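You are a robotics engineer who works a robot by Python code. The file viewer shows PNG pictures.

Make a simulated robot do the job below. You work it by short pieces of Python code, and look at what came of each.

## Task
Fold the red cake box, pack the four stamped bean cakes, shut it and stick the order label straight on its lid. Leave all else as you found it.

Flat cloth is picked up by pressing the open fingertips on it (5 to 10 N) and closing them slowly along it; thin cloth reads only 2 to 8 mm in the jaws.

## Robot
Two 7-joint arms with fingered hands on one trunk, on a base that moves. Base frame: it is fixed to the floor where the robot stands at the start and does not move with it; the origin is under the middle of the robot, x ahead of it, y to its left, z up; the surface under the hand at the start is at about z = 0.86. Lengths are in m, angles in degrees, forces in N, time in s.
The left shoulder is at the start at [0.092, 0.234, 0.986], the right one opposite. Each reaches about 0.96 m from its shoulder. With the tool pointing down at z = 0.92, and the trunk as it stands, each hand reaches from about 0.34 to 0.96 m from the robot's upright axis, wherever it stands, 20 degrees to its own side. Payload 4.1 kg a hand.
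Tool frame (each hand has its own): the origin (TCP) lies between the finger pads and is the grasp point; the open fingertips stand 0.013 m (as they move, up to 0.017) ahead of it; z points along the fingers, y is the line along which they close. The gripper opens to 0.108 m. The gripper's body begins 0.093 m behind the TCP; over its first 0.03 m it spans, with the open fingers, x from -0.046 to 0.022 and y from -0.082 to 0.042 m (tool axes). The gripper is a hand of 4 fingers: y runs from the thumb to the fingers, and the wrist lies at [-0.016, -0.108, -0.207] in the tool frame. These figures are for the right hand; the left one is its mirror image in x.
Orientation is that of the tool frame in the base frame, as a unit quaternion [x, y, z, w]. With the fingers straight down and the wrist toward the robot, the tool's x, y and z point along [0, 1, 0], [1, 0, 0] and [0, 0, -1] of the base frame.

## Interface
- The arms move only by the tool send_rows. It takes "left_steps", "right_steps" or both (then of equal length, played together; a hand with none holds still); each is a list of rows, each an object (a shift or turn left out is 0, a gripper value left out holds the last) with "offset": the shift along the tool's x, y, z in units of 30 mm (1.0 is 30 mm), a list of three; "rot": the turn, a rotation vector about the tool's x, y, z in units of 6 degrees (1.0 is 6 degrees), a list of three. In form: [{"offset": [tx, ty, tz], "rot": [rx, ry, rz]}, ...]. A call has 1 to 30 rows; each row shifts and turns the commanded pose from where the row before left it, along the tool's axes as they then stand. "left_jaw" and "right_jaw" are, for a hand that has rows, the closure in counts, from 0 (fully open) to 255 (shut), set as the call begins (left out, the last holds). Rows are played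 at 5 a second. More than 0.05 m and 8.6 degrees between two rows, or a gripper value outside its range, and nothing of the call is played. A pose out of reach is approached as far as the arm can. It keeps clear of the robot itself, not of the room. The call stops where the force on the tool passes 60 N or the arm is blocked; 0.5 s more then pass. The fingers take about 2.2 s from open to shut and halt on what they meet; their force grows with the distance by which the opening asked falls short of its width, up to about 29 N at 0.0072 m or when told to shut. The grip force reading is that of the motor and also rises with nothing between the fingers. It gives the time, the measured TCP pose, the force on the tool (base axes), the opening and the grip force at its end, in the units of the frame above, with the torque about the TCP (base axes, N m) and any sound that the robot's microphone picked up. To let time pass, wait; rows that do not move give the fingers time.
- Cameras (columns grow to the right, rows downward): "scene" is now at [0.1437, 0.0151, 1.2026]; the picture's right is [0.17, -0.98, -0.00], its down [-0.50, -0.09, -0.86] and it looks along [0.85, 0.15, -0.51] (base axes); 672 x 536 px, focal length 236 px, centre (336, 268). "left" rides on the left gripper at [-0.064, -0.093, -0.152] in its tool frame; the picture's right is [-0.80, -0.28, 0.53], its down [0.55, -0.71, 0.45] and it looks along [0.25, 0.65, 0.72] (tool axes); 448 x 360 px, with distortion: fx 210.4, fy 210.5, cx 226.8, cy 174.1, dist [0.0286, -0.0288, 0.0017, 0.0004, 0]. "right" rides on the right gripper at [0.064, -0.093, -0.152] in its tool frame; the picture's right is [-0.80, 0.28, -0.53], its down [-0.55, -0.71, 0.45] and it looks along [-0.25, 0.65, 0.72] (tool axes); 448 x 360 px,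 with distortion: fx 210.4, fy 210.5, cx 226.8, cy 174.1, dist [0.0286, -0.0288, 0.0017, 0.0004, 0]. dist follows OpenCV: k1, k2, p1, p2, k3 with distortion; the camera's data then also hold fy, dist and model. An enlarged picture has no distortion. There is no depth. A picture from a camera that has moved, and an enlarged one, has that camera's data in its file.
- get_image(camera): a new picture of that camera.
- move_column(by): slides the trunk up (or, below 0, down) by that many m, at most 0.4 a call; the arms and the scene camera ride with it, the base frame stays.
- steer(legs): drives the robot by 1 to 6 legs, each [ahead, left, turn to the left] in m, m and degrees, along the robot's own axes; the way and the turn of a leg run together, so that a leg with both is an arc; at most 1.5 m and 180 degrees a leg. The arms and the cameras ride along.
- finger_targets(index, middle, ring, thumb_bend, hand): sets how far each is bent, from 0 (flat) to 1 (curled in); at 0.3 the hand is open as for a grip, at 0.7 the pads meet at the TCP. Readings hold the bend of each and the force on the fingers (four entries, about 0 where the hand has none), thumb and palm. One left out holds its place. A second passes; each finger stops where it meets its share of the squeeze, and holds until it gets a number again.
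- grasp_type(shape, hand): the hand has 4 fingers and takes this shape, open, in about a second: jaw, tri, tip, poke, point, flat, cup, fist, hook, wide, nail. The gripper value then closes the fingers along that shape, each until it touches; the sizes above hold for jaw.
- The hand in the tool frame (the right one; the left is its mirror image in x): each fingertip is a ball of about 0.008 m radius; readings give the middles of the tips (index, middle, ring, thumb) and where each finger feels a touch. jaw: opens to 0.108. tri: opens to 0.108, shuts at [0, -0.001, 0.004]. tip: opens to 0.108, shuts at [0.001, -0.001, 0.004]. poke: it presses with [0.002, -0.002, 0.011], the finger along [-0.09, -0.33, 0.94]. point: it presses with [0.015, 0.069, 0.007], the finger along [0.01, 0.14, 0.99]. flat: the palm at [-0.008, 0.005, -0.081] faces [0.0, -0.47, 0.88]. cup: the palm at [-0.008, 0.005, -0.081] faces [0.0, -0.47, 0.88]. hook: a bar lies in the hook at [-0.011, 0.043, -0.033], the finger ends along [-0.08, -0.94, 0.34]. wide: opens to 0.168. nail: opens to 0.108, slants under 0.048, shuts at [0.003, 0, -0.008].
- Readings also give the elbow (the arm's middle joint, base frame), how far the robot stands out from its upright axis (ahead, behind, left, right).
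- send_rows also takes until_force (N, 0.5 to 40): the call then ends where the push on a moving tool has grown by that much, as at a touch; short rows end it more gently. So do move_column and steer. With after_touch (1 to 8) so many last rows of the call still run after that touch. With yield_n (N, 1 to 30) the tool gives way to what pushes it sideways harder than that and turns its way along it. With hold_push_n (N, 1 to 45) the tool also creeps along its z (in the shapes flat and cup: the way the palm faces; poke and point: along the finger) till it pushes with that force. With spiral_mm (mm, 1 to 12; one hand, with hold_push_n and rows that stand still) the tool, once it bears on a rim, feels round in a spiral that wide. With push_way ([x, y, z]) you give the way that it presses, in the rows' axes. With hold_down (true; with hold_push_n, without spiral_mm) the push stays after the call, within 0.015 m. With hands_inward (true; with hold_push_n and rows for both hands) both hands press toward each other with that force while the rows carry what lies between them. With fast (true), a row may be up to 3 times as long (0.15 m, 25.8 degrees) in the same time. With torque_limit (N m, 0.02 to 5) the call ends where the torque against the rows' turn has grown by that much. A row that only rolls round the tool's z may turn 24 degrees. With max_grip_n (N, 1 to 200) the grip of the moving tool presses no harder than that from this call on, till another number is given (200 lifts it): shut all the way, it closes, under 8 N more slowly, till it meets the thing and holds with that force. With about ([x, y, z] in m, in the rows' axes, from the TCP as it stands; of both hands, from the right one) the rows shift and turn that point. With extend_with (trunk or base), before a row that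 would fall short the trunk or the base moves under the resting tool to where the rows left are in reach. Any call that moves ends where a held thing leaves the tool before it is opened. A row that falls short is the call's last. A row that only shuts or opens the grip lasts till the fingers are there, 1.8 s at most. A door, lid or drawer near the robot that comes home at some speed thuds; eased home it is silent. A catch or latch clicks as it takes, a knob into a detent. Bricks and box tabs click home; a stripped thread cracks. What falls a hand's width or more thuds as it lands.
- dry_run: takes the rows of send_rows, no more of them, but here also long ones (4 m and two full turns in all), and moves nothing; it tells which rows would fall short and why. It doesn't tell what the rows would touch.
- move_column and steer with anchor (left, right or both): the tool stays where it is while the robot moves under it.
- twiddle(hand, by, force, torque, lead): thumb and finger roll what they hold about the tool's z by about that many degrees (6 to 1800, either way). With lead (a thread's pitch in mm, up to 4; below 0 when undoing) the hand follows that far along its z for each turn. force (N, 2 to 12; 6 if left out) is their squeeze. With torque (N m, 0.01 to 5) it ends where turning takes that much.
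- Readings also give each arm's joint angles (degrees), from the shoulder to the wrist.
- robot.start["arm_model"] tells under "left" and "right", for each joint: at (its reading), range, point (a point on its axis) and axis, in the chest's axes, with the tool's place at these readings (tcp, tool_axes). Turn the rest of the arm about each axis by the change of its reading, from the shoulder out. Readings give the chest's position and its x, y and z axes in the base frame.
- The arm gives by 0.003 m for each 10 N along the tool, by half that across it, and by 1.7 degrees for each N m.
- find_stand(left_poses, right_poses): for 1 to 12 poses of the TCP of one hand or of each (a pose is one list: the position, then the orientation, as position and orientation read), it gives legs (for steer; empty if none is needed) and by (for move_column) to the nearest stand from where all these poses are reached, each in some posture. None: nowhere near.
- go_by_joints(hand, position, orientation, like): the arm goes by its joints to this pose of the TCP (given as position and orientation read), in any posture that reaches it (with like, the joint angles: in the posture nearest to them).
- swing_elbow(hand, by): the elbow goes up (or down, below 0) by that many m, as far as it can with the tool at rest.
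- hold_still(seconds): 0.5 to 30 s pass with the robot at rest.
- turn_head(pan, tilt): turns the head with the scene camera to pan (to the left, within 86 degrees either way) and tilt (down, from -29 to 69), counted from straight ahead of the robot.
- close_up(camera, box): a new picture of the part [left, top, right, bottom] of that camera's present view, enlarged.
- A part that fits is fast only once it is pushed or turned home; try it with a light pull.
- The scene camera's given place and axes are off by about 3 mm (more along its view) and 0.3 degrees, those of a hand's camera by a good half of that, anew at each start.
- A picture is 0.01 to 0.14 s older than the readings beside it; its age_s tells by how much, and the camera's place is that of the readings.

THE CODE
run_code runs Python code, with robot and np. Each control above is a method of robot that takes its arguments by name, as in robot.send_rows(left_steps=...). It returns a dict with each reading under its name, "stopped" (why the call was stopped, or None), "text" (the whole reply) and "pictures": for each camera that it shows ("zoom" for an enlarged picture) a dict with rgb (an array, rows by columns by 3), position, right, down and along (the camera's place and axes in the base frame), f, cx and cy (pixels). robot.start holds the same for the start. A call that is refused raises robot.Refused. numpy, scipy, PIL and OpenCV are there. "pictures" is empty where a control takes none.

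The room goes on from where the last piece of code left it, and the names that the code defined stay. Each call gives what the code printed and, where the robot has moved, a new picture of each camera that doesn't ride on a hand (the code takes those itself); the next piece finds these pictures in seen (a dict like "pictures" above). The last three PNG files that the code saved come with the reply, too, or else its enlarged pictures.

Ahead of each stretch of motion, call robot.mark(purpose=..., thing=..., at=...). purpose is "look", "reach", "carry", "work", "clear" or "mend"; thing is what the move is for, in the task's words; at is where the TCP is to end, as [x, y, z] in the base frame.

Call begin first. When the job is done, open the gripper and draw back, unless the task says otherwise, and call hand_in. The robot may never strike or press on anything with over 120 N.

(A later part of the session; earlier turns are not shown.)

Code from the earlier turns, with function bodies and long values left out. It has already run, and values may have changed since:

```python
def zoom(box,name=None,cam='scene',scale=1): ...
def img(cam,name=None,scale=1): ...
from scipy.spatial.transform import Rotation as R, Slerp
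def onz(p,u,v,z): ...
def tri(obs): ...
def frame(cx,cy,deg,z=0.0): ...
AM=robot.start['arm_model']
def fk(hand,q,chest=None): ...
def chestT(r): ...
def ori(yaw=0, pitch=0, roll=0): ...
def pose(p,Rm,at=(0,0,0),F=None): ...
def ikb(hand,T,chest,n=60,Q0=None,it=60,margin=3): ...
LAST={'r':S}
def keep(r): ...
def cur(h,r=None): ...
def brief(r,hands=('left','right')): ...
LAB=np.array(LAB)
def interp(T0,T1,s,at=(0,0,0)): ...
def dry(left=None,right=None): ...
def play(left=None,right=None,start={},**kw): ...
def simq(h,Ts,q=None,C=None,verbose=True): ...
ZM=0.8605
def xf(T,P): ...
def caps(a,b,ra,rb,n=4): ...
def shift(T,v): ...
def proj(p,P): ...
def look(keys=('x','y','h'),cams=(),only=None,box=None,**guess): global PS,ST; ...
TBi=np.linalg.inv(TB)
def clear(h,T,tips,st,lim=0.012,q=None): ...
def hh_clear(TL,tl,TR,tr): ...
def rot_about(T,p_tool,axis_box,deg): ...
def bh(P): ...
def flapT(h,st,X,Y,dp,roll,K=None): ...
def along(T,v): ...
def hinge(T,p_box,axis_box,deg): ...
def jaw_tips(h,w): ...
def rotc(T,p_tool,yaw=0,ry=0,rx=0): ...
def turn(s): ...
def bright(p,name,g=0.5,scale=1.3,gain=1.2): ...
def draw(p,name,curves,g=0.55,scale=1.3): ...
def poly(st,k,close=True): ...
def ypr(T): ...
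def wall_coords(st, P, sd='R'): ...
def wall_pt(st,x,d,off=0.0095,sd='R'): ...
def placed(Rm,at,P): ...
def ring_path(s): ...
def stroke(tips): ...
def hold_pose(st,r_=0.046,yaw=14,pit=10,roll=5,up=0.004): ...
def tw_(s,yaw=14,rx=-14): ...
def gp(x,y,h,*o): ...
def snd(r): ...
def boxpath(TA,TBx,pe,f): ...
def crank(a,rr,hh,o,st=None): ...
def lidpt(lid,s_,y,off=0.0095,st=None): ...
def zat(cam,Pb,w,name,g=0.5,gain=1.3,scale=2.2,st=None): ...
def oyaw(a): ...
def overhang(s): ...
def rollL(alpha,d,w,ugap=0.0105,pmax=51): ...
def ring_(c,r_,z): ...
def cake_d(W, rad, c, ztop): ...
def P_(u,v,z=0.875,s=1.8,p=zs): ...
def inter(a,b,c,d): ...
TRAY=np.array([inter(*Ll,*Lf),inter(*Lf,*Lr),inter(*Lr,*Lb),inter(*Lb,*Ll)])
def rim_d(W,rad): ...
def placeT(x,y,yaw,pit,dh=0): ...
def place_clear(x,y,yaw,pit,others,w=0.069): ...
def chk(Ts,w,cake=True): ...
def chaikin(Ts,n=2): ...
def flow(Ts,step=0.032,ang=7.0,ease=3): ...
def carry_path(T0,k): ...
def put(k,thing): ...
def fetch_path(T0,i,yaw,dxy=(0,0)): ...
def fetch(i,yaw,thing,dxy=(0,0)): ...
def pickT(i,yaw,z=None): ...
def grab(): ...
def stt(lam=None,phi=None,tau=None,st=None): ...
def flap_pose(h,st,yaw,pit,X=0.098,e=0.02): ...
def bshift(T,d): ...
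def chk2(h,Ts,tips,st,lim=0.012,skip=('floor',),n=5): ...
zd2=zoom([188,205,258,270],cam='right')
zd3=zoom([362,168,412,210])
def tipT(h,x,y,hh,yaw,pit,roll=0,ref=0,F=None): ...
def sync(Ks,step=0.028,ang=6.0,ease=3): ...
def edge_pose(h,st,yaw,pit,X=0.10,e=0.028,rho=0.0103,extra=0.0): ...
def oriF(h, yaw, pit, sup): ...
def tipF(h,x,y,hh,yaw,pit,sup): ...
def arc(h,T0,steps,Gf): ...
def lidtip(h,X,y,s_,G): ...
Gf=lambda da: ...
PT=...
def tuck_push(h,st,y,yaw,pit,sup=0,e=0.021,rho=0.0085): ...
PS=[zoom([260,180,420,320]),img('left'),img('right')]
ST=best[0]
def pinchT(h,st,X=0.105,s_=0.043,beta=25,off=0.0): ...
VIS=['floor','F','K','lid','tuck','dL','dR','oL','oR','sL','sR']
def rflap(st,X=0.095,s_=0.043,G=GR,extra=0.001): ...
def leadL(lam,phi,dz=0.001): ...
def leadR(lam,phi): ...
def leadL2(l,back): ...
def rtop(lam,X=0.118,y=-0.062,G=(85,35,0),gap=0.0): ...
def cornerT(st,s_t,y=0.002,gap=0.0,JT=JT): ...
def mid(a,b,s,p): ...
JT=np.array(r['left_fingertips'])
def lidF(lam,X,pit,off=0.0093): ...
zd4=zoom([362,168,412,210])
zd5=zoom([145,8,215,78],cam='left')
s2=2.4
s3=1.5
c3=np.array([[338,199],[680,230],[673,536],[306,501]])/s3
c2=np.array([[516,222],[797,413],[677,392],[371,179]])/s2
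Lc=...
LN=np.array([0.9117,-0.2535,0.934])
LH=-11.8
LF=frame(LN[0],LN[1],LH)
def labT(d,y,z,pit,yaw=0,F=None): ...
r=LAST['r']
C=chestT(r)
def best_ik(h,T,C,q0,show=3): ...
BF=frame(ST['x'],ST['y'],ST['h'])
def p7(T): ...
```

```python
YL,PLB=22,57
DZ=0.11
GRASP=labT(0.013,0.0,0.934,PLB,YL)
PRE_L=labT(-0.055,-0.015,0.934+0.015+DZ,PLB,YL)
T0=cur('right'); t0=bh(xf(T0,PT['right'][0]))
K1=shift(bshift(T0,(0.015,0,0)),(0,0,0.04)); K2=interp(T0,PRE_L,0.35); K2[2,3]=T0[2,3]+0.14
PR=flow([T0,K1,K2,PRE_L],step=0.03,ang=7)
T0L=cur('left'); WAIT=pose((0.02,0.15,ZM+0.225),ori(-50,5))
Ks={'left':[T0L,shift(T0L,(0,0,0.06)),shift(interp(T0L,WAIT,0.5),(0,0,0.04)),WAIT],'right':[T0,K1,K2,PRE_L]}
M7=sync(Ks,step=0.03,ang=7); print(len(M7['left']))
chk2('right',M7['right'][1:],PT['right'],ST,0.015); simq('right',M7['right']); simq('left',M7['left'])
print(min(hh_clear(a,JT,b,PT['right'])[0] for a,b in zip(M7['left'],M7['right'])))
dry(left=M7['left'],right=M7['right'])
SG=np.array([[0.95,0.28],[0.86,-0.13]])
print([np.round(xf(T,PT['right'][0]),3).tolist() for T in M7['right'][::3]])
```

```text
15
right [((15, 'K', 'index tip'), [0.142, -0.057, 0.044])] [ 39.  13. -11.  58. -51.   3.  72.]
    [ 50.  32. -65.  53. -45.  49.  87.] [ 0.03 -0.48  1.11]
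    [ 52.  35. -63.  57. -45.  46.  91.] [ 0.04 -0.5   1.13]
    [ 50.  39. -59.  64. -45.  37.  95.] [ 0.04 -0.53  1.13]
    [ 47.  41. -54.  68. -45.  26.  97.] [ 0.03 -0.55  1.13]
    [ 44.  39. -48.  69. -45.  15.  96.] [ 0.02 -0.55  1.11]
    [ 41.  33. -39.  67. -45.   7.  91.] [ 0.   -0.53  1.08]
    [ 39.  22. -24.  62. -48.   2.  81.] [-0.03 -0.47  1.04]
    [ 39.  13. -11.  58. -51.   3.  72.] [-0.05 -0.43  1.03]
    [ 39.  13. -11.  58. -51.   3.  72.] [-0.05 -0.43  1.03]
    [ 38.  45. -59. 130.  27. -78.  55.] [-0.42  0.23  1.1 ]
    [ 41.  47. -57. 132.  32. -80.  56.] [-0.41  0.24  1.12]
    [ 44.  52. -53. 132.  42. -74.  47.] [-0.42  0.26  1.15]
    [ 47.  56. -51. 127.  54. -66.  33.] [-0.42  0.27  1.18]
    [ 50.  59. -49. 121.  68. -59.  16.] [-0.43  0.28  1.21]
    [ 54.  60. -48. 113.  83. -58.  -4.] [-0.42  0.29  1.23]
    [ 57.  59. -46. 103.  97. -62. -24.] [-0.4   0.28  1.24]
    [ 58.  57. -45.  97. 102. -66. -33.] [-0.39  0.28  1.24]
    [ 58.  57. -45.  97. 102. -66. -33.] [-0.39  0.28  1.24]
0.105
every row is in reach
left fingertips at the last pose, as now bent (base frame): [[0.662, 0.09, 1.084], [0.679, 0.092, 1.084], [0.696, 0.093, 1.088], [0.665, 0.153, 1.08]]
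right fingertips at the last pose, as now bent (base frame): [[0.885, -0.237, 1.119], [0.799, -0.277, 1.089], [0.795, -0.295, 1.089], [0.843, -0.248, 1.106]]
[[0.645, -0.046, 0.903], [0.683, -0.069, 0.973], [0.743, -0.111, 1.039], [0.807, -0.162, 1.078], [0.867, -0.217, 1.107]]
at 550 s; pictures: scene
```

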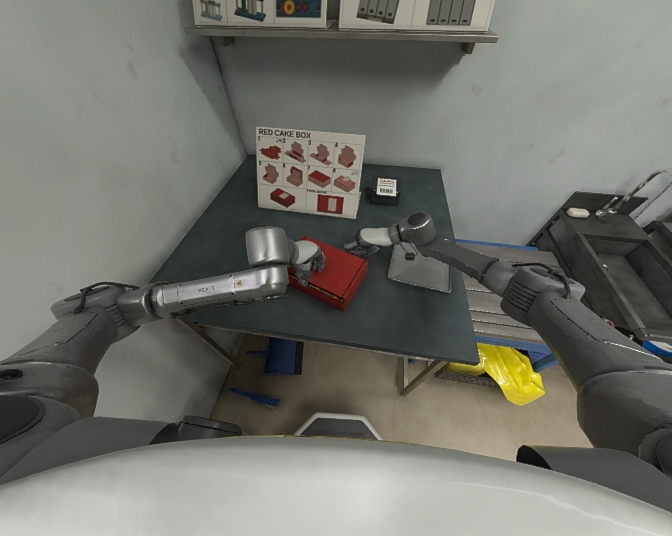

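```python
robot.mark(purpose='reach',thing='order label',at=PRE_L[:3,3].tolist())
r=play(left=M7['left'],right=M7['right']); brief(r); print(snd(r))
look(keys=('x','y','h','lid','K','F'),cams=('left',),only=VIS); print(ST)
bright(PS[0],'c.png',scale=1.6,g=0.7,gain=1.1)
```

```text
t 553.1 stopped: None
left tcp(box) [0.0214 0.1477 1.0856] F(box) [-0.1 -0.6 -0.5] w 0.0473 ff [0.1, 0.0, 0.0, 0.1, 0.1, 0.0] q [ 57.  57. -43.  98. 100. -67. -32.] elb [-0.39  0.28  1.24]
   tips(box) [[0.0351, 0.1187, 1.0825], [0.049, 0.1305, 1.085], [0.0625, 0.1401, 1.0883], [0.0035, 0.1741, 1.0804]]
right tcp(box) [ 0.3826 -0.0691  1.0619] F(box) [ 0.2 -0.6  0.2] w 0.0 ff [0.1, 0.1, 0.0, 0.1, 0.0, 0.1] q [ 38.  14. -14.  60. -50.   1.  73.] elb [-0.05 -0.44  1.03]
   tips(box) [[0.399, -0.033, 1.1183], [0.3487, -0.1146, 1.0894], [0.3554, -0.131, 1.0889], [0.3704, -0.0653, 1.1065]]
   > left joints allow a turn about the tool's z of: [150.0, -180.0]
   > right joints allow a turn about the tool's z of: [60.0, -320.0]
[]
fit {'x': 0.5665, 'y': 0.0078, 'h': -31.8, 'lid': 98.9, 'K': 87.8, 'F': 88.6} inl 0.96
{'x': 0.5665135387290106, 'y': 0.0077538656558706716, 'h': -31.84469980526869, 'z': 0.8605, 'rx': 0, 'ry': 0, 'F': 88.61320391768238, 'K': 87.82245614913863, 'lid': 98.87615065438592, 'tuck': 88, 'eFL': 90, 'eKL': 90, 'dL': 89, 'oL': 90, 'sL': 88, 'iL': 92, 'eFR': 90, 'eKR': 90, 'dR': 89, 'oR': 90, 'sR': 88, 'iR': 92}
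at 553 s; pictures: scene, a.png, b.png, c.png
```

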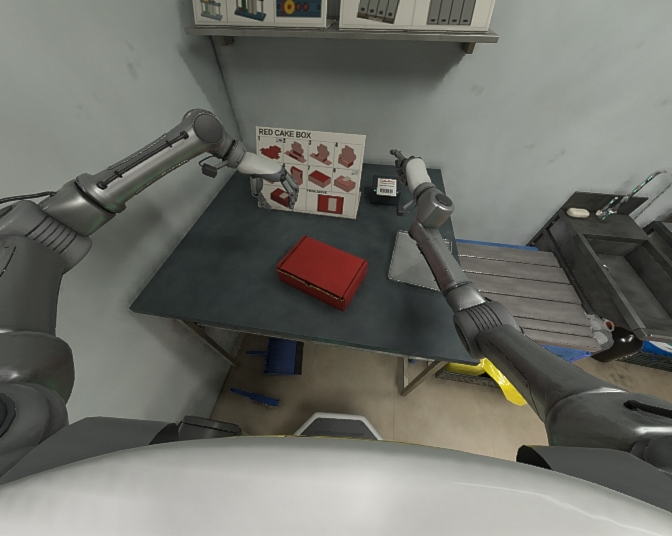

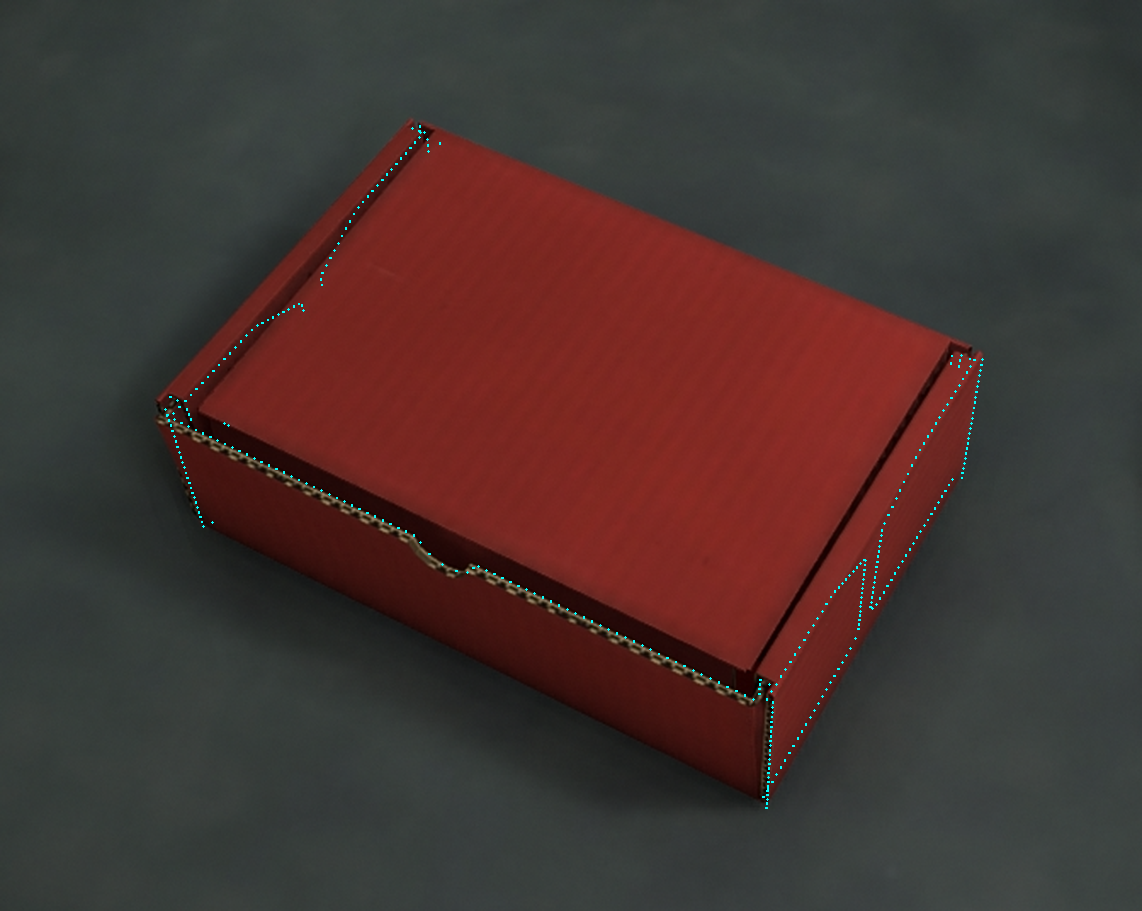

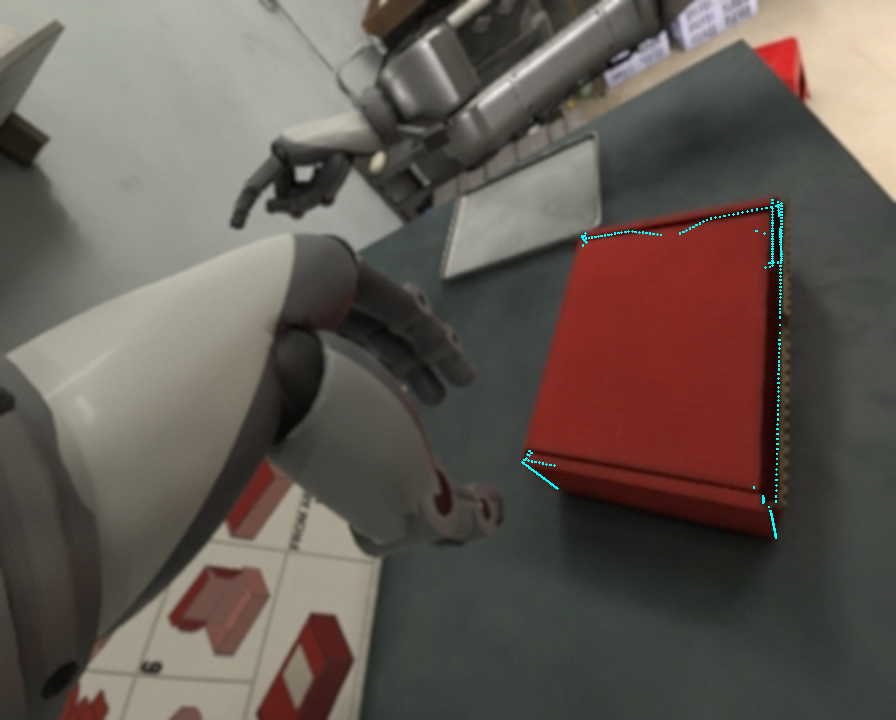

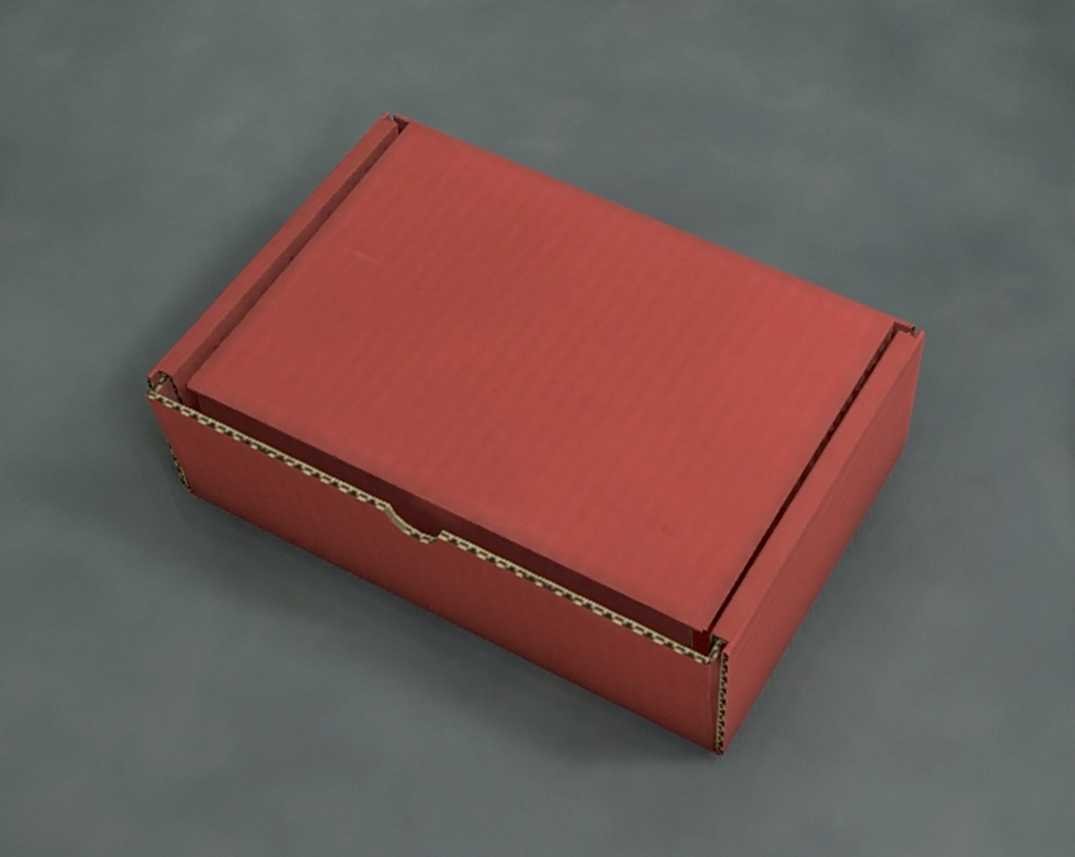

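```python
zl0=PS[0]; zl1=zoom([250,85,410,275],cam='left'); bright(zl1,'a.png',scale=2.4,g=0.7,gain=1.1); print(zl1['rgb'].shape)
cs=np.array([[408,123],[895,323],[706,630],[187,391]])/1.6
for zz in(0.9325,0.9345): 
    P_=np.array([onz(zl0,*c,zz) for c in cs]); print(zz,P_.round(4).tolist(),[round(float(np.linalg.norm(P_[i]-P_[(i+1)%4])),4) for i in range(4)],[round(float(np.degrees(np.arctan2(*(P_[a]-P_[b])[1::-1]))),1) for a,b in((0,3),(1,2),(0,1),(3,2))],P_.mean(0).round(4))
r=keep(robot.grasp_type(shape='jaw',hand='right'))
r=keep(robot.move_column(by=-DZ)); brief(r); print(r['chest position'] if 'chest position' in r else '')
pr=img('right'); bright(pr,'b.png',scale=2.2,g=0.7,gain=1.1)
```

```text
(358, 448, 3)
0.9325 [[0.6931, 0.0598, 0.9325], [0.5787, -0.1255, 0.9325], [0.4496, -0.0463, 0.9325], [0.5589, 0.1364, 0.9325]] [0.2178, 0.1515, 0.2129, 0.1545] [-29.7, -31.5, 58.3, 59.1] [0.5701 0.0061 0.9325]
0.9345 [[0.6911, 0.0596, 0.9345], [0.5771, -0.1251, 0.9345], [0.4484, -0.0462, 0.9345], [0.5574, 0.1359, 0.9345]] [0.217, 0.1509, 0.2122, 0.154] [-29.7, -31.5, 58.3, 59.1] [0.5685 0.006  0.9345]
t 556.0 stopped: the arm was blocked (right forearm on something outside, ahead, 0.86 m up); the commanded pose is now the measured one
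left tcp(box) [0.0242 0.1475 0.9761] F(box) [ 0.7 -0.4  0.2] w 0.0473 ff [0.1, 0.1, 0.1, 0.1, 0.0, 0.0] q [ 58.  57. -44.  97. 100. -67. -32.] elb [-0.38  0.29  1.13]
   tips(box) [[0.0374, 0.1182, 0.973], [0.0515, 0.1299, 0.9755], [0.0652, 0.1392, 0.9788], [0.0067, 0.1741, 0.9709]]
right tcp(box) [ 0.3813 -0.0745  0.9601] F(box) [ 0.2  0.5 -0.7] w 0.1053 ff [0.1, 0.0, 0.1, 0.0, 0.0, 0.0] q [ 39.  13. -12.  60. -49.   2.  71.] elb [-0.05 -0.43  0.93]
   tips(box) [[0.4014, -0.0446, 1.0074], [0.4151, -0.0573, 1.0087], [0.4247, -0.0728, 1.0131], [0.3633, -0.1001, 0.9075]]
   > the right forearm leant on something, up to 31 N
   > stops so far: 1
   > stopped: the arm was blocked (right forearm on something outside, ahead, 0.86 m up); the commanded pose is now the measured one
[-0.0181, -0.0045, 1.1969]
at 556 s; pictures: scene, a.png, b.png
```

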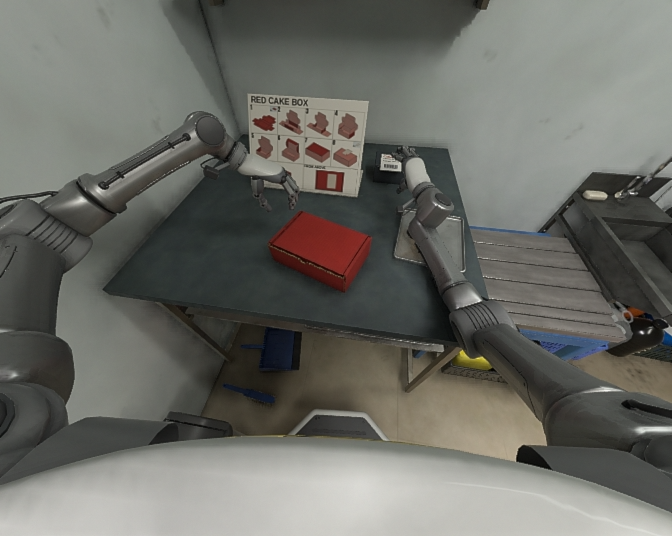

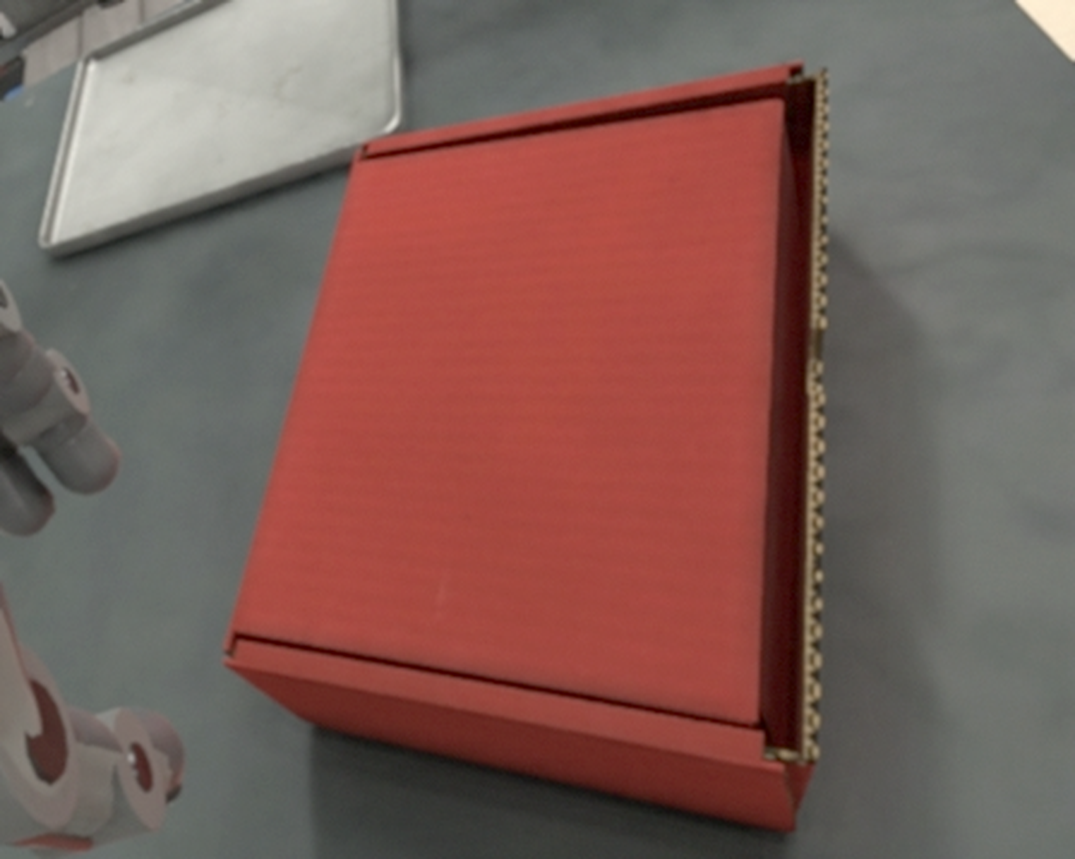

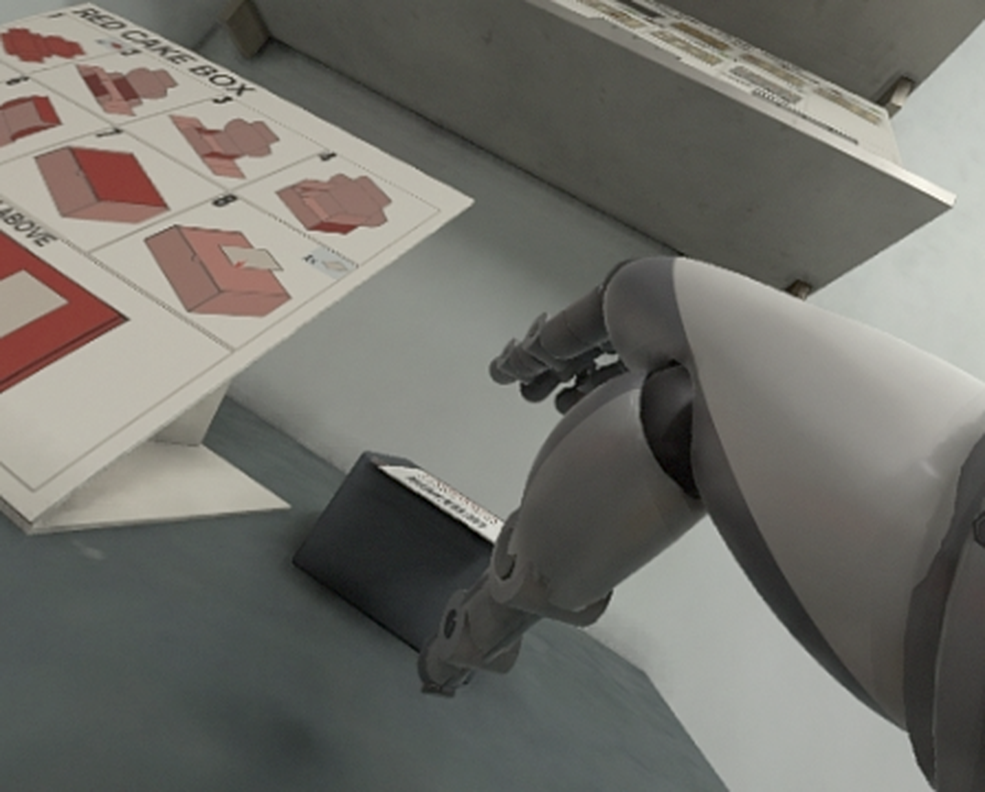

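```python
print(r['text'])
p=img('scene'); z=zoom([370,190,490,290])
draw(z,'a.png',[(np.array([np.r_[a+(b-a)*t,0.875] for a,b in zip(TRAY,np.roll(TRAY,-1,0)) for t in np.linspace(0,1,20)]),(0,255,0))],g=0.8,scale=1.4)
C=chestT(r); q=np.array(r['right_joint angles']); print(fk('right',q,C)[1].round(3))
for nm,T in(('now',cur('right')),('grasp',GRASP)):
    Q,el=ikb('right',T,C,n=200,it=80); o=np.argsort(el[:,2]); o=[i for i in o if el[i,1]<-0.25]
    print(nm); 
    for i in o[::max(1,len(o)//7)]: print('  ',Q[i].round(),el[i].round(3))
```

```text
time_s: 556.0
left_position: [0.6649, 0.1203, 0.9761]
left_orientation: [0.997, 0.063, 0.001, 0.041]
left_wrist_force: [0.4, -0.7, 0.2]
left_wrist_torque: [-0.05, -0.01, -0.01]
left_width: 0.0473
left_gripper_force: 0.1
left_shape: jaw
left_bend: [0.52, 0.52, 0.52, 0.52]
left_finger forces: [0.1, 0.1, 0.1, 0.1, 0.0, 0.0]
left_fingertips: [[-0.0082, 0.0307, 0.0057], [0.0101, 0.0308, 0.0031], [0.0266, 0.0324, -0.0001], [0.0032, -0.032, 0.0026]]
left_joint angles: [57.5, 56.6, -44.0, 97.4, 100.5, -66.6, -32.2]
left_elbow: [0.3926, 0.4546, 1.1322]
right_position: [0.8511, -0.2567, 0.9601]
right_orientation: [0.563, 0.673, 0.367, 0.309]
right_wrist_force: [0.4, 0.3, -0.7]
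right_wrist_torque: [-0.01, -0.01, 0.02]
right_width: 0.1053
right_gripper_force: 0.0
right_shape: jaw
right_bend: [0.31, 0.3, 0.3, 0.31]
right_finger forces: [0.1, 0.0, 0.1, 0.0, 0.0, 0.0]
right_fingertips: [[0.0087, 0.0587, 0.0039], [-0.0099, 0.0607, 0.0046], [-0.0279, 0.0626, -0.0004], [-0.0069, -0.0608, 0.0027]]
right_joint angles: [38.7, 13.4, -12.2, 59.5, -49.3, 1.7, 70.8]
right_elbow: [0.2944, -0.3297, 0.9254]
the right forearm leant on something, up to 31 N
trunk travel left (down, up): [-0.703, 0.237]
robot x, y, heading: [-0.0222, -0.0106, -5.8]
stands out: [0.946, 0.289, 0.579, 0.361]
chest position: [-0.0181, -0.0045, 1.1969]
chest axes: [[0.9947, -0.1027, -0.0032], [0.1027, 0.9947, -0.0007], [0.0032, 0.0003, 1.0]]
head pan, tilt: [3.1, 52.0]
stops so far: 1
stopped: the arm was blocked (right forearm on something outside, ahead, 0.86 m up); the commanded pose is now the measured one
[[ 0.031 -0.176  1.197]
 [ 0.037 -0.249  1.202]
 [ 0.106 -0.276  1.114]
 [ 0.293 -0.328  0.927]
 [ 0.401 -0.323  0.905]
 [ 0.621 -0.312  0.983]
 [ 0.675 -0.303  0.987]]
now
   [ 38.   5.  -0.  73.  26. -16. -17.] [ 0.292 -0.276  0.917]
   [ 39.   8.   2.  56. -79.  11.  88.] [ 0.298 -0.298  0.925]
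   [ 39.  13. -10.  58. -53.   3.  73.] [ 0.296 -0.323  0.929]
   [  44.   29.  -23.   62. -154.    2. -165.] [ 0.306 -0.416  0.984]
   [  48.   33.  -40.   56. -102.  -11.  156.] [ 0.315 -0.429  1.006]
   [ 57.  42. -58.  76. 143.  27. -72.] [ 0.332 -0.462  1.076]
   [  75.   42. -108.   58.  -57.  -42.  168.] [ 0.372 -0.44   1.156]
grasp
   [ 52.   5.  10.  49.  67. -14. -63.] [ 0.357 -0.271  0.988]
   [ 53.  11. -17.  41.  26.   5.   0.] [ 0.358 -0.294  0.994]
   [ 57.   3.  13.  25. -40.  19.  38.] [ 0.371 -0.255  1.01 ]
   [ 58.  25. -43.  50. 113.  12. -58.] [ 0.368 -0.368  1.043]
   [ 61.  28. -55.  50. 115.  17. -49.] [ 0.374 -0.374  1.062]
   [  64.   25.  -55.   24. -135.  -20. -156.] [ 0.387 -0.355  1.076]
   [  79.   23. -144.   24.  -48.  -38. -157.] [ 0.41  -0.33   1.128]
   [  83.   22. -126.   44.  144.   43.   -9.] [ 0.419 -0.313  1.157]
at 556 s; pictures: a.png
```

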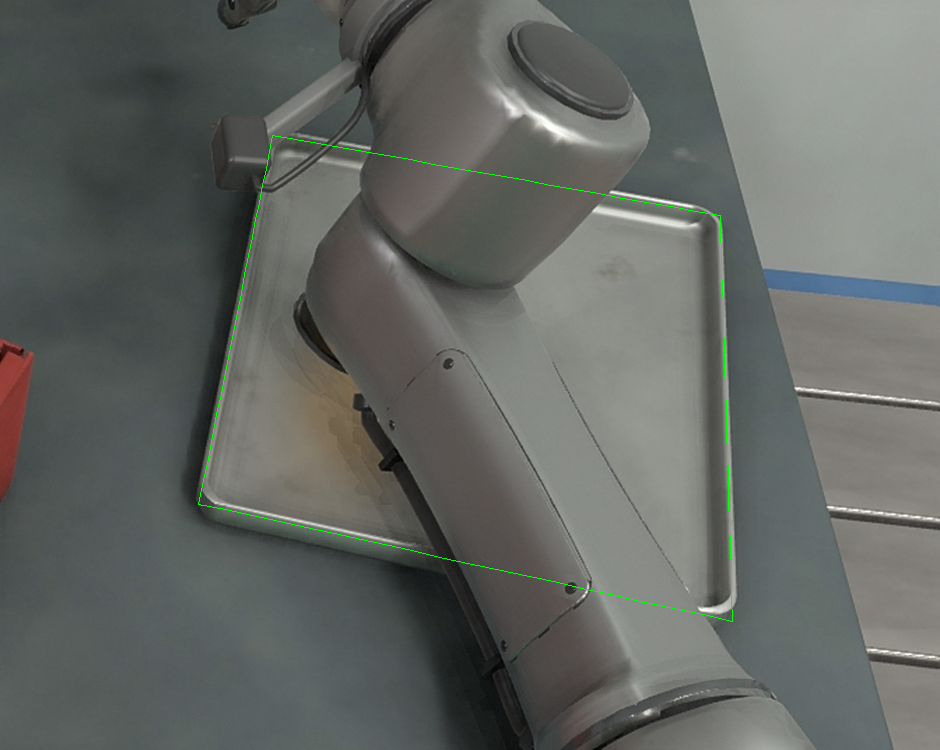

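```python
robot.mark(purpose='mend',thing='right forearm, off the table',at=cur('right')[:3,3].tolist())
r=keep(robot.swing_elbow(hand='right',by=0.09)); brief(r,('right',)); C=chestT(r); print(fk('right',np.array(r['right_joint angles']),C)[1].round(3), r['chest position'])
zr=zoom([125,195,245,300],cam='right'); 
LC=np.array([xf(LF,[0.113,0.038,0.934]),xf(LF,[0.113,-0.038,0.934]),xf(LF,[0,-0.038,0.934]),xf(LF,[0,0.038,0.934])])
def dens(P,n=14): return np.array([a+(b-a)*t for a,b in zip(P,np.roll(P,-1,0)) for t in np.linspace(0,1,n)])
draw(zr,'a.png',[(dens(LC),(0,255,0))],g=0.6,scale=2.4); bright(zr,'b.png',scale=2.4,g=0.6,gain=1.1)
p=img('scene'); u=proj(p,LC).mean(0); zs=zoom([u[0]-25,u[1]-20,u[0]+25,u[1]+22]); draw(zs,'c.png',[(dens(LC),(0,255,0))],g=0.7,scale=1.5)
```

```text
t 558.0 stopped: stopped (right hand): the arm was blocked (forearm on something outside); the commanded pose is now the measured one
right tcp(box) [ 0.3829 -0.0708  0.9755] F(box) [ 0.9 -0.1 -0.3] w 0.1053 ff [0.0, 0.0, 0.1, 0.0, 0.0, 0.0] q [ 40.  16. -13.  60. -64.   2.  87.] elb [-0.04 -0.44  0.93]
   tips(box) [[0.4027, -0.0411, 1.023], [0.4163, -0.0538, 1.0245], [0.4259, -0.0694, 1.0289], [0.3652, -0.0963, 0.9227]]
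   > right hand out of reach, approached as far as the arm can: row 1
   > the right forearm leant on something, up to 23 N
   > stops so far: 2
   > stopped (right hand): the arm was blocked (forearm on something outside); the commanded pose is now the measured one
[[ 0.033 -0.176  1.195]
 [ 0.04  -0.25   1.2  ]
 [ 0.11  -0.28   1.115]
 [ 0.299 -0.341  0.932]
 [ 0.408 -0.339  0.912]
 [ 0.624 -0.311  0.996]
 [ 0.678 -0.302  1.001]] [-0.0156, -0.0052, 1.195]
at 558 s; pictures: scene, a.png, b.png, c.png
```

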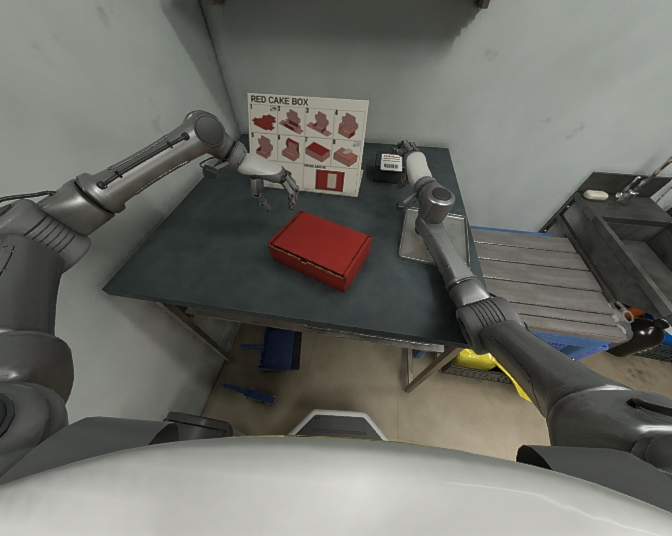

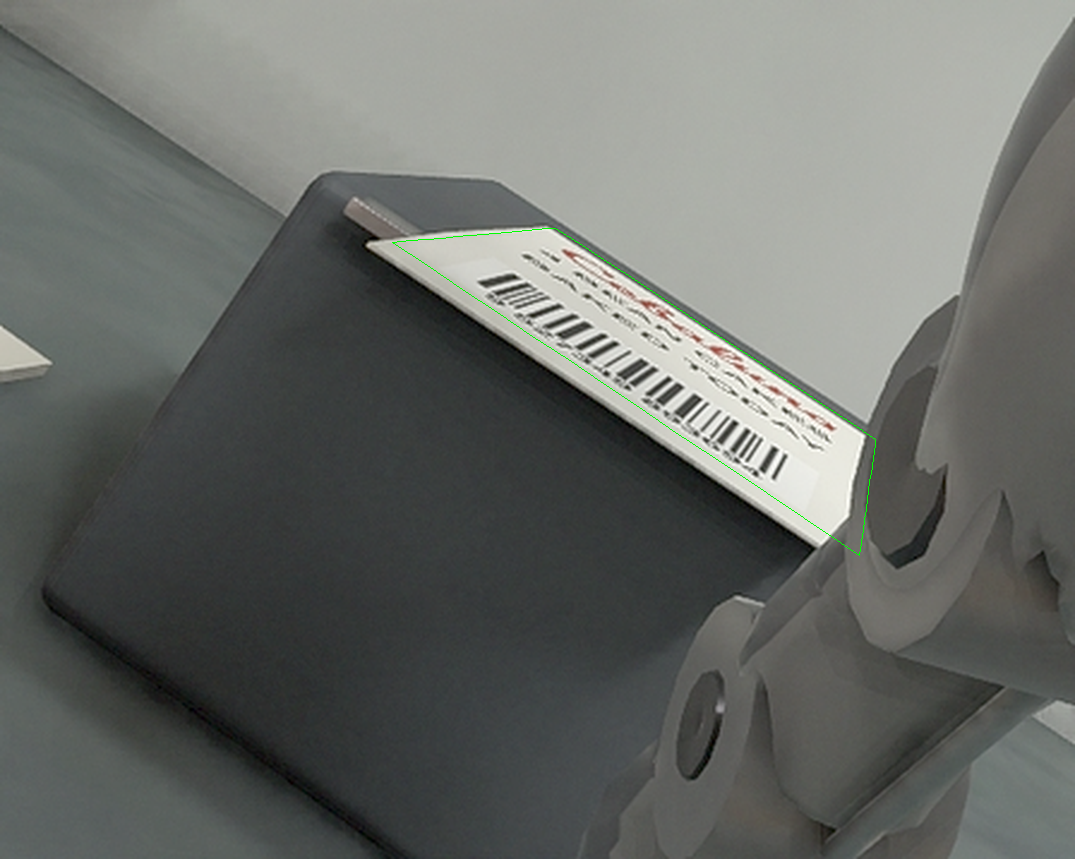

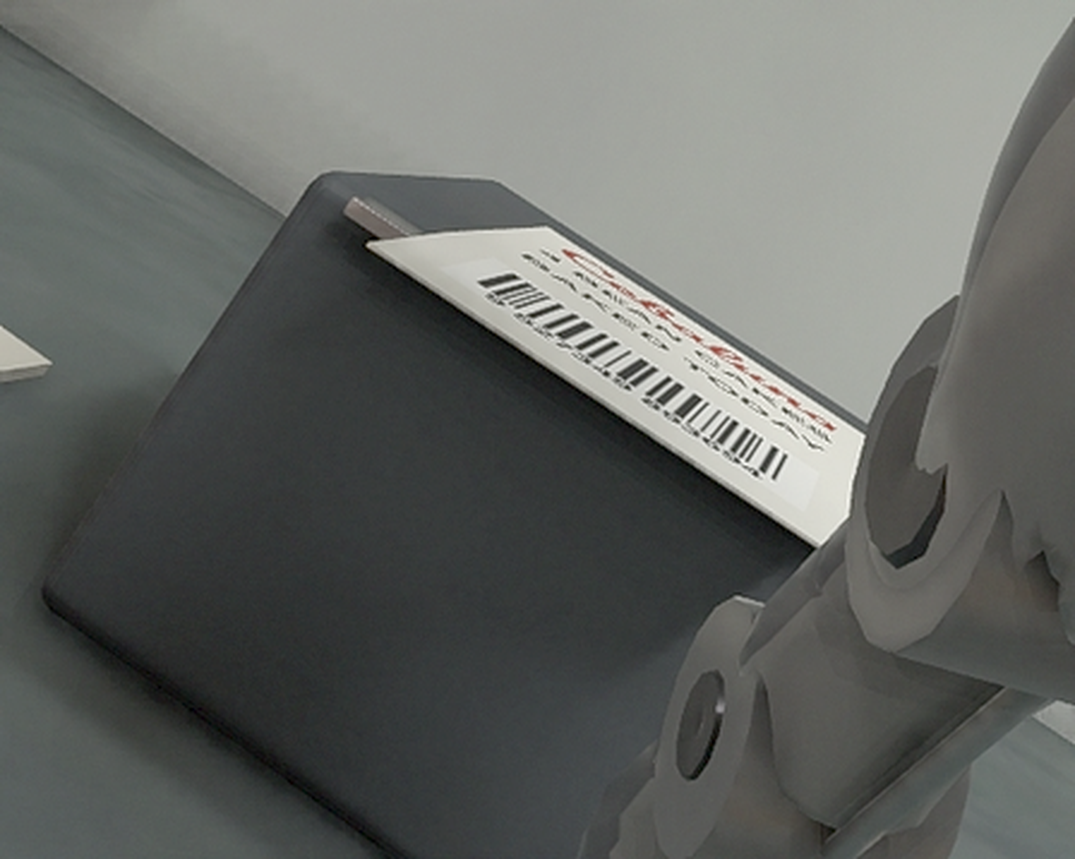

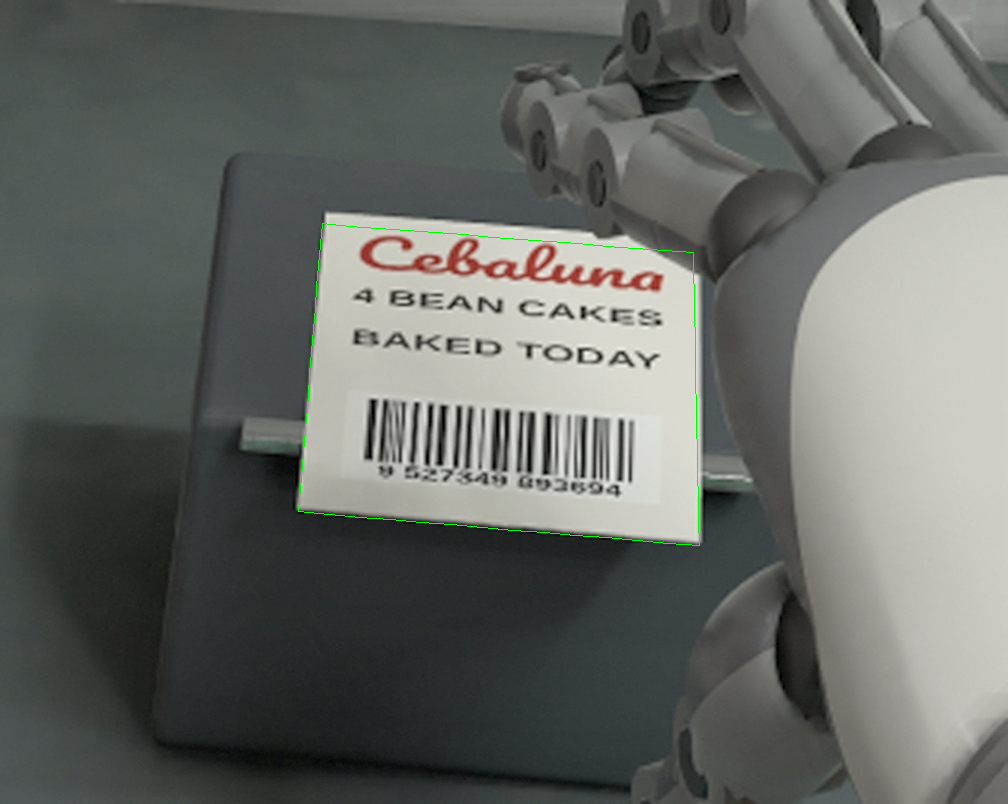

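```python
r=keep(robot.move_column(by=0.05)); print(r['stopped'], r['chest position'], r['right_elbow'])
if not r['stopped']:
    r=keep(robot.swing_elbow(hand='right',by=0.09)); brief(r,('right',))
C=chestT(r); print(fk('right',np.array(r['right_joint angles']),C)[1].round(3), r['chest position'], r['right_position'])
p=img('scene'); u=proj(p,np.c_[TRAY,np.full(4,0.875)]); c=u.mean(0); z=zoom([c[0]-60,c[1]-48,c[0]+60,c[1]+48])
draw(z,'a.png',[(dens(np.c_[TRAY,np.full(4,0.875)]),(0,255,0))],g=0.8,scale=1.5)
```

```text
None [-0.0138, -0.0032, 1.2455] [0.2968, -0.344, 0.9815]
t 561.0 stopped: None
right tcp(box) [ 0.3818 -0.0709  1.0258] F(box) [1.1 0.5 0.4] w 0.1053 ff [0.1, 0.1, 0.1, 0.1, 0.0, 0.0] q [  48.  -12.   48.   60. -118.   35.   86.] elb [-0.11 -0.29  1.  ]
   tips(box) [[0.4018, -0.0411, 1.0733], [0.4154, -0.0539, 1.0747], [0.4249, -0.0694, 1.0791], [0.3641, -0.0964, 0.973]]
   > right hand out of reach, approached as far as the arm can: row 1
   > stops so far: 2
[[ 0.035 -0.174  1.247]
 [ 0.044 -0.247  1.254]
 [ 0.121 -0.221  1.173]
 [ 0.322 -0.18   0.998]
 [ 0.426 -0.209  0.976]
 [ 0.625 -0.309  1.048]
 [ 0.679 -0.299  1.053]] [-0.0141, -0.0031, 1.2466] [0.8535, -0.2539, 1.0258]
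at 561 s; pictures: scene, a.png
```

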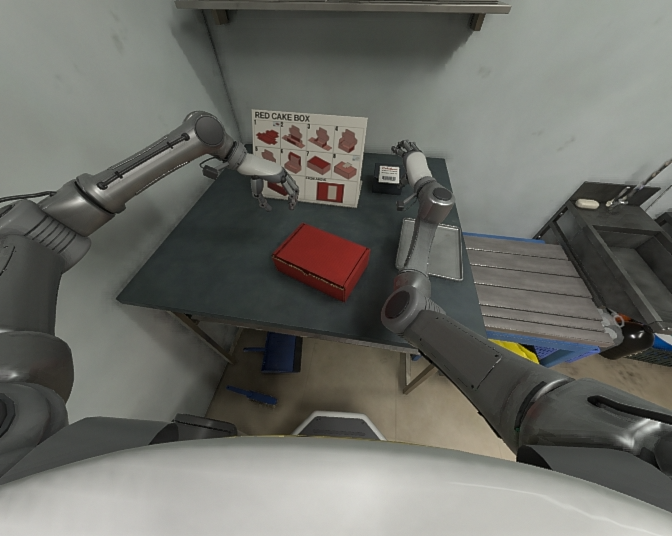

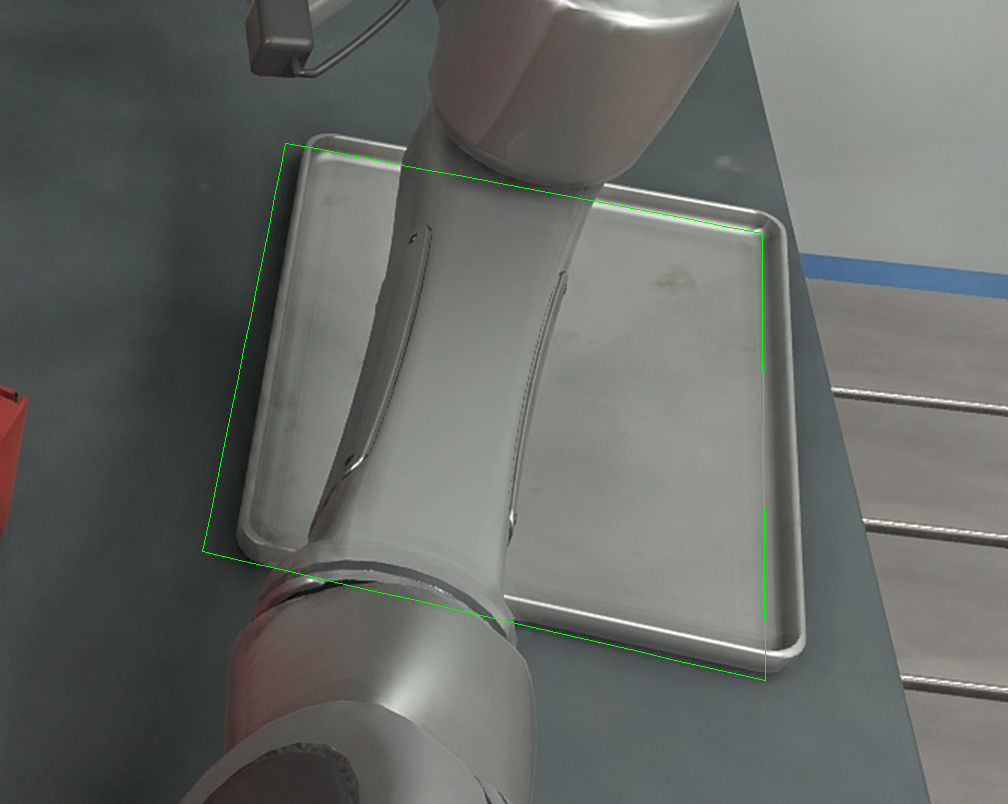

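```python
print('tray corners now',[onz(z,u/1.5,v/1.5,0.875).round(3).tolist() for u,v in((232,538),(806,672),(786,216),(308,130))],TRAY.tolist())
print(tri([(zs,297/1.5,512/1.5),(zr,367/2.4,243/2.4)]), tri([(zs,325/1.5,212/1.5),(zr,546/2.4,227/2.4)]), tri([(zs,241/1.5,432/1.5),(zr,354/2.4,199/2.4)]))
print(tri([(zd2,371/2.4,179/2.4),(zr,367/2.4,243/2.4)]))
def armlow(h,q,C):
    pts=fk(h,np.array(q),C)[1]; out=[]
    S=np.array(caps(pts[3],pts[4],0.066,0.05,4)+caps(pts[4],pts[5],0.05,0.048,8)+caps(pts[5],pts[6],0.052,0.052,3))
    d=xf(TBi,S[:,:3])[:,0]; m=d>-S[:,3]*0.7
    return round(float((S[m,2]-S[m,3]).min()),3) if m.any() else None
print('now',armlow('right',r['right_joint angles'],C),'at the touch',armlow('right',[38.7,13.4,-12.2,59.5,-49.3,1.7,70.8],C-np.outer([0,0,0.0497,0],[0,0,0,1])))
for yaw,pit in((22,57),(18,57),(22,52)):
    G=labT(0.012,0.0,0.932,pit,yaw); A1=along(G,(0,0,0)); A1=labT(-0.03,-0.012,0.936,pit,yaw); A0=labT(-0.05,-0.016,0.965,pit,yaw)
    P=flow([cur('right'),A0,A1,G],step=0.018,ease=2)
    out=simq('right',P,verbose=False); print(yaw,pit,[armlow('right',q,C) for q,e in out],out[-1][0].round()); dry(right=P)
```

```text
tray corners now [[0.553, -0.216, 0.875], [0.484, -0.405, 0.875], [0.714, -0.485, 0.875], [0.778, -0.295, 0.875]] [[0.5469739424448308, -0.20365946683263048], [0.48110489453829225, -0.38959699188528607], [0.7040222173947719, -0.4708013770267889], [0.7698567065395983, -0.283093187811585]]
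(array([ 0.9191, -0.2147,  0.9331]), [np.float64(0.0015712746690405522), np.float64(0.0015712746690407973)]) (array([ 1.0346, -0.2393,  0.9334]), [np.float64(0.0016412601340165048), np.float64(0.0016412601340165122)]) (array([ 0.9497, -0.2085,  0.9324]), [np.float64(0.0018663462392753132), np.float64(0.0018663462392755257)])
(array([ 0.9148, -0.2131,  0.9322]), [np.float64(0.0008226415149624652), np.float64(0.0008226415149625075)])
now 0.926 at the touch 0.854
lost at [ 0.44  -0.037  0.934] [ 62.  -0.  66.  13. -85.  32.  31.]
22 57 [0.922, 0.917, 0.912, 0.91, 0.911, 0.911, 0.906, 0.904] [ 62.  -0.  66.  13. -85.  32.  31.]
every row is in reach
right fingertips at the last pose, as now bent (base frame): [[0.954, -0.242, 0.98], [0.959, -0.261, 0.982], [0.959, -0.278, 0.985], [0.891, -0.27, 0.881]]
18 57 [0.922, 0.917, 0.912, 0.91, 0.912, 0.911, 0.906, 0.904, 0.904] [ 65.   0.  72.   8. -76.  30.  17.]
every row is in reach
right fingertips at the last pose, as now bent (base frame): [[0.955, -0.244, 0.98], [0.959, -0.263, 0.982], [0.957, -0.28, 0.985], [0.89, -0.268, 0.881]]
22 52 [0.923, 0.919, 0.915, 0.913, 0.913, 0.92, 0.925, 0.924, 0.923] [ 64.   1.  67.  10. -89.  27.  34.]
every row is in reach
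right fingertips at the last pose, as now bent (base frame): [[0.958, -0.242, 0.977], [0.963, -0.26, 0.978], [0.963, -0.277, 0.982], [0.887, -0.271, 0.884]]
at 561 s; pictures: scene
```

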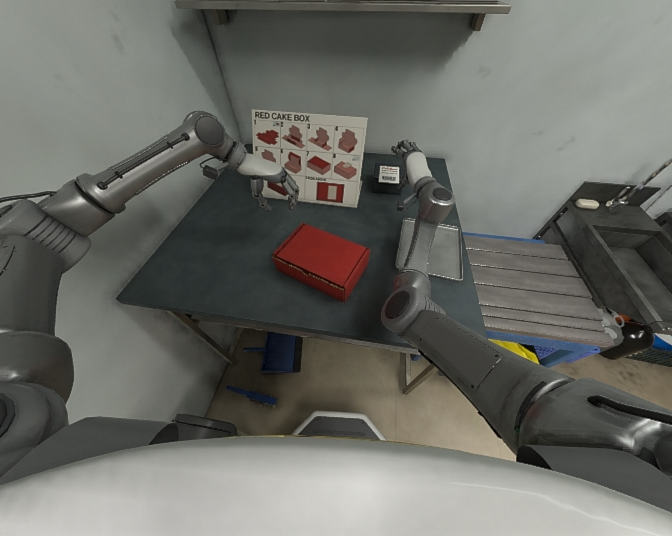

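```python
ps=img('scene'); pr=img('right')
print(LC, LN, LH)
LCc=np.vstack([LC,LC[:1]])
draw(pr,'a.png',[(LCc,(0,255,0))],g=0.7,scale=2.2)
uv=proj(ps,np.array(LC)); print(uv)
c=uv.mean(0)
pz=zoom([c[0]-70,c[1]-50,c[0]+70,c[1]+62]); draw(pz,'b.png',[(LCc,(0,255,0))],g=0.7,scale=1.5)
draw(ps,'c.png',[(LCc,(0,255,0))],g=0.7,scale=1.6)
print(LAST['r']['text'])
```

```text
[[ 1.0301 -0.2394  0.934 ]
 [ 1.0145 -0.3138  0.934 ]
 [ 0.9039 -0.2907  0.934 ]
 [ 0.9195 -0.2163  0.934 ]] [ 0.9117 -0.2535  0.934 ] -11.8
[[380.1336 166.424 ]
 [398.7404 167.9788]
 [398.8288 183.5331]
 [378.8222 181.7366]]
time_s: 561.0
left_position: [0.6653, 0.1216, 1.0257]
left_orientation: [0.997, 0.064, 0.001, 0.041]
left_wrist_force: [-0.5, 0.2, -0.8]
left_wrist_torque: [-0.01, 0.0, -0.01]
left_width: 0.0473
left_gripper_force: 0.0
left_shape: jaw
left_bend: [0.52, 0.52, 0.52, 0.52]
left_finger forces: [0.0, 0.0, 0.0, 0.1, 0.0, 0.0]
left_fingertips: [[-0.0082, 0.0307, 0.0057], [0.0101, 0.0308, 0.0031], [0.0266, 0.0324, -0.0001], [0.0032, -0.032, 0.0026]]
left_joint angles: [57.4, 56.9, -43.8, 97.9, 100.5, -66.6, -31.9]
left_elbow: [0.3875, 0.4523, 1.185]
right_position: [0.8535, -0.2539, 1.0258]
right_orientation: [0.563, 0.671, 0.367, 0.313]
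right_wrist_force: [1.2, -0.1, 0.4]
right_wrist_torque: [-0.05, 0.0, 0.0]
right_width: 0.1053
right_gripper_force: 0.1
right_shape: jaw
right_bend: [0.31, 0.3, 0.3, 0.31]
right_finger forces: [0.1, 0.1, 0.1, 0.1, 0.0, 0.0]
right_fingertips: [[0.0087, 0.0587, 0.0039], [-0.0099, 0.0607, 0.0046], [-0.0279, 0.0626, -0.0004], [-0.0069, -0.0608, 0.0027]]
right_joint angles: [47.9, -12.0, 47.6, 60.5, -118.2, 35.0, 85.9]
right_elbow: [0.3212, -0.1846, 0.9976]
right hand out of reach, approached as far as the arm can: row 1
trunk travel left (down, up): [-0.753, 0.187]
robot x, y, heading: [-0.0222, -0.0104, -5.8]
stands out: [0.947, 0.289, 0.58, 0.319]
chest position: [-0.0141, -0.0031, 1.2466]
chest axes: [[0.9948, -0.1021, -0.0049], [0.1021, 0.9948, -0.001], [0.0049, 0.0005, 1.0]]
head pan, tilt: [3.1, 52.0]
stops so far: 2
at 561 s; pictures: a.png, b.png, c.png
```

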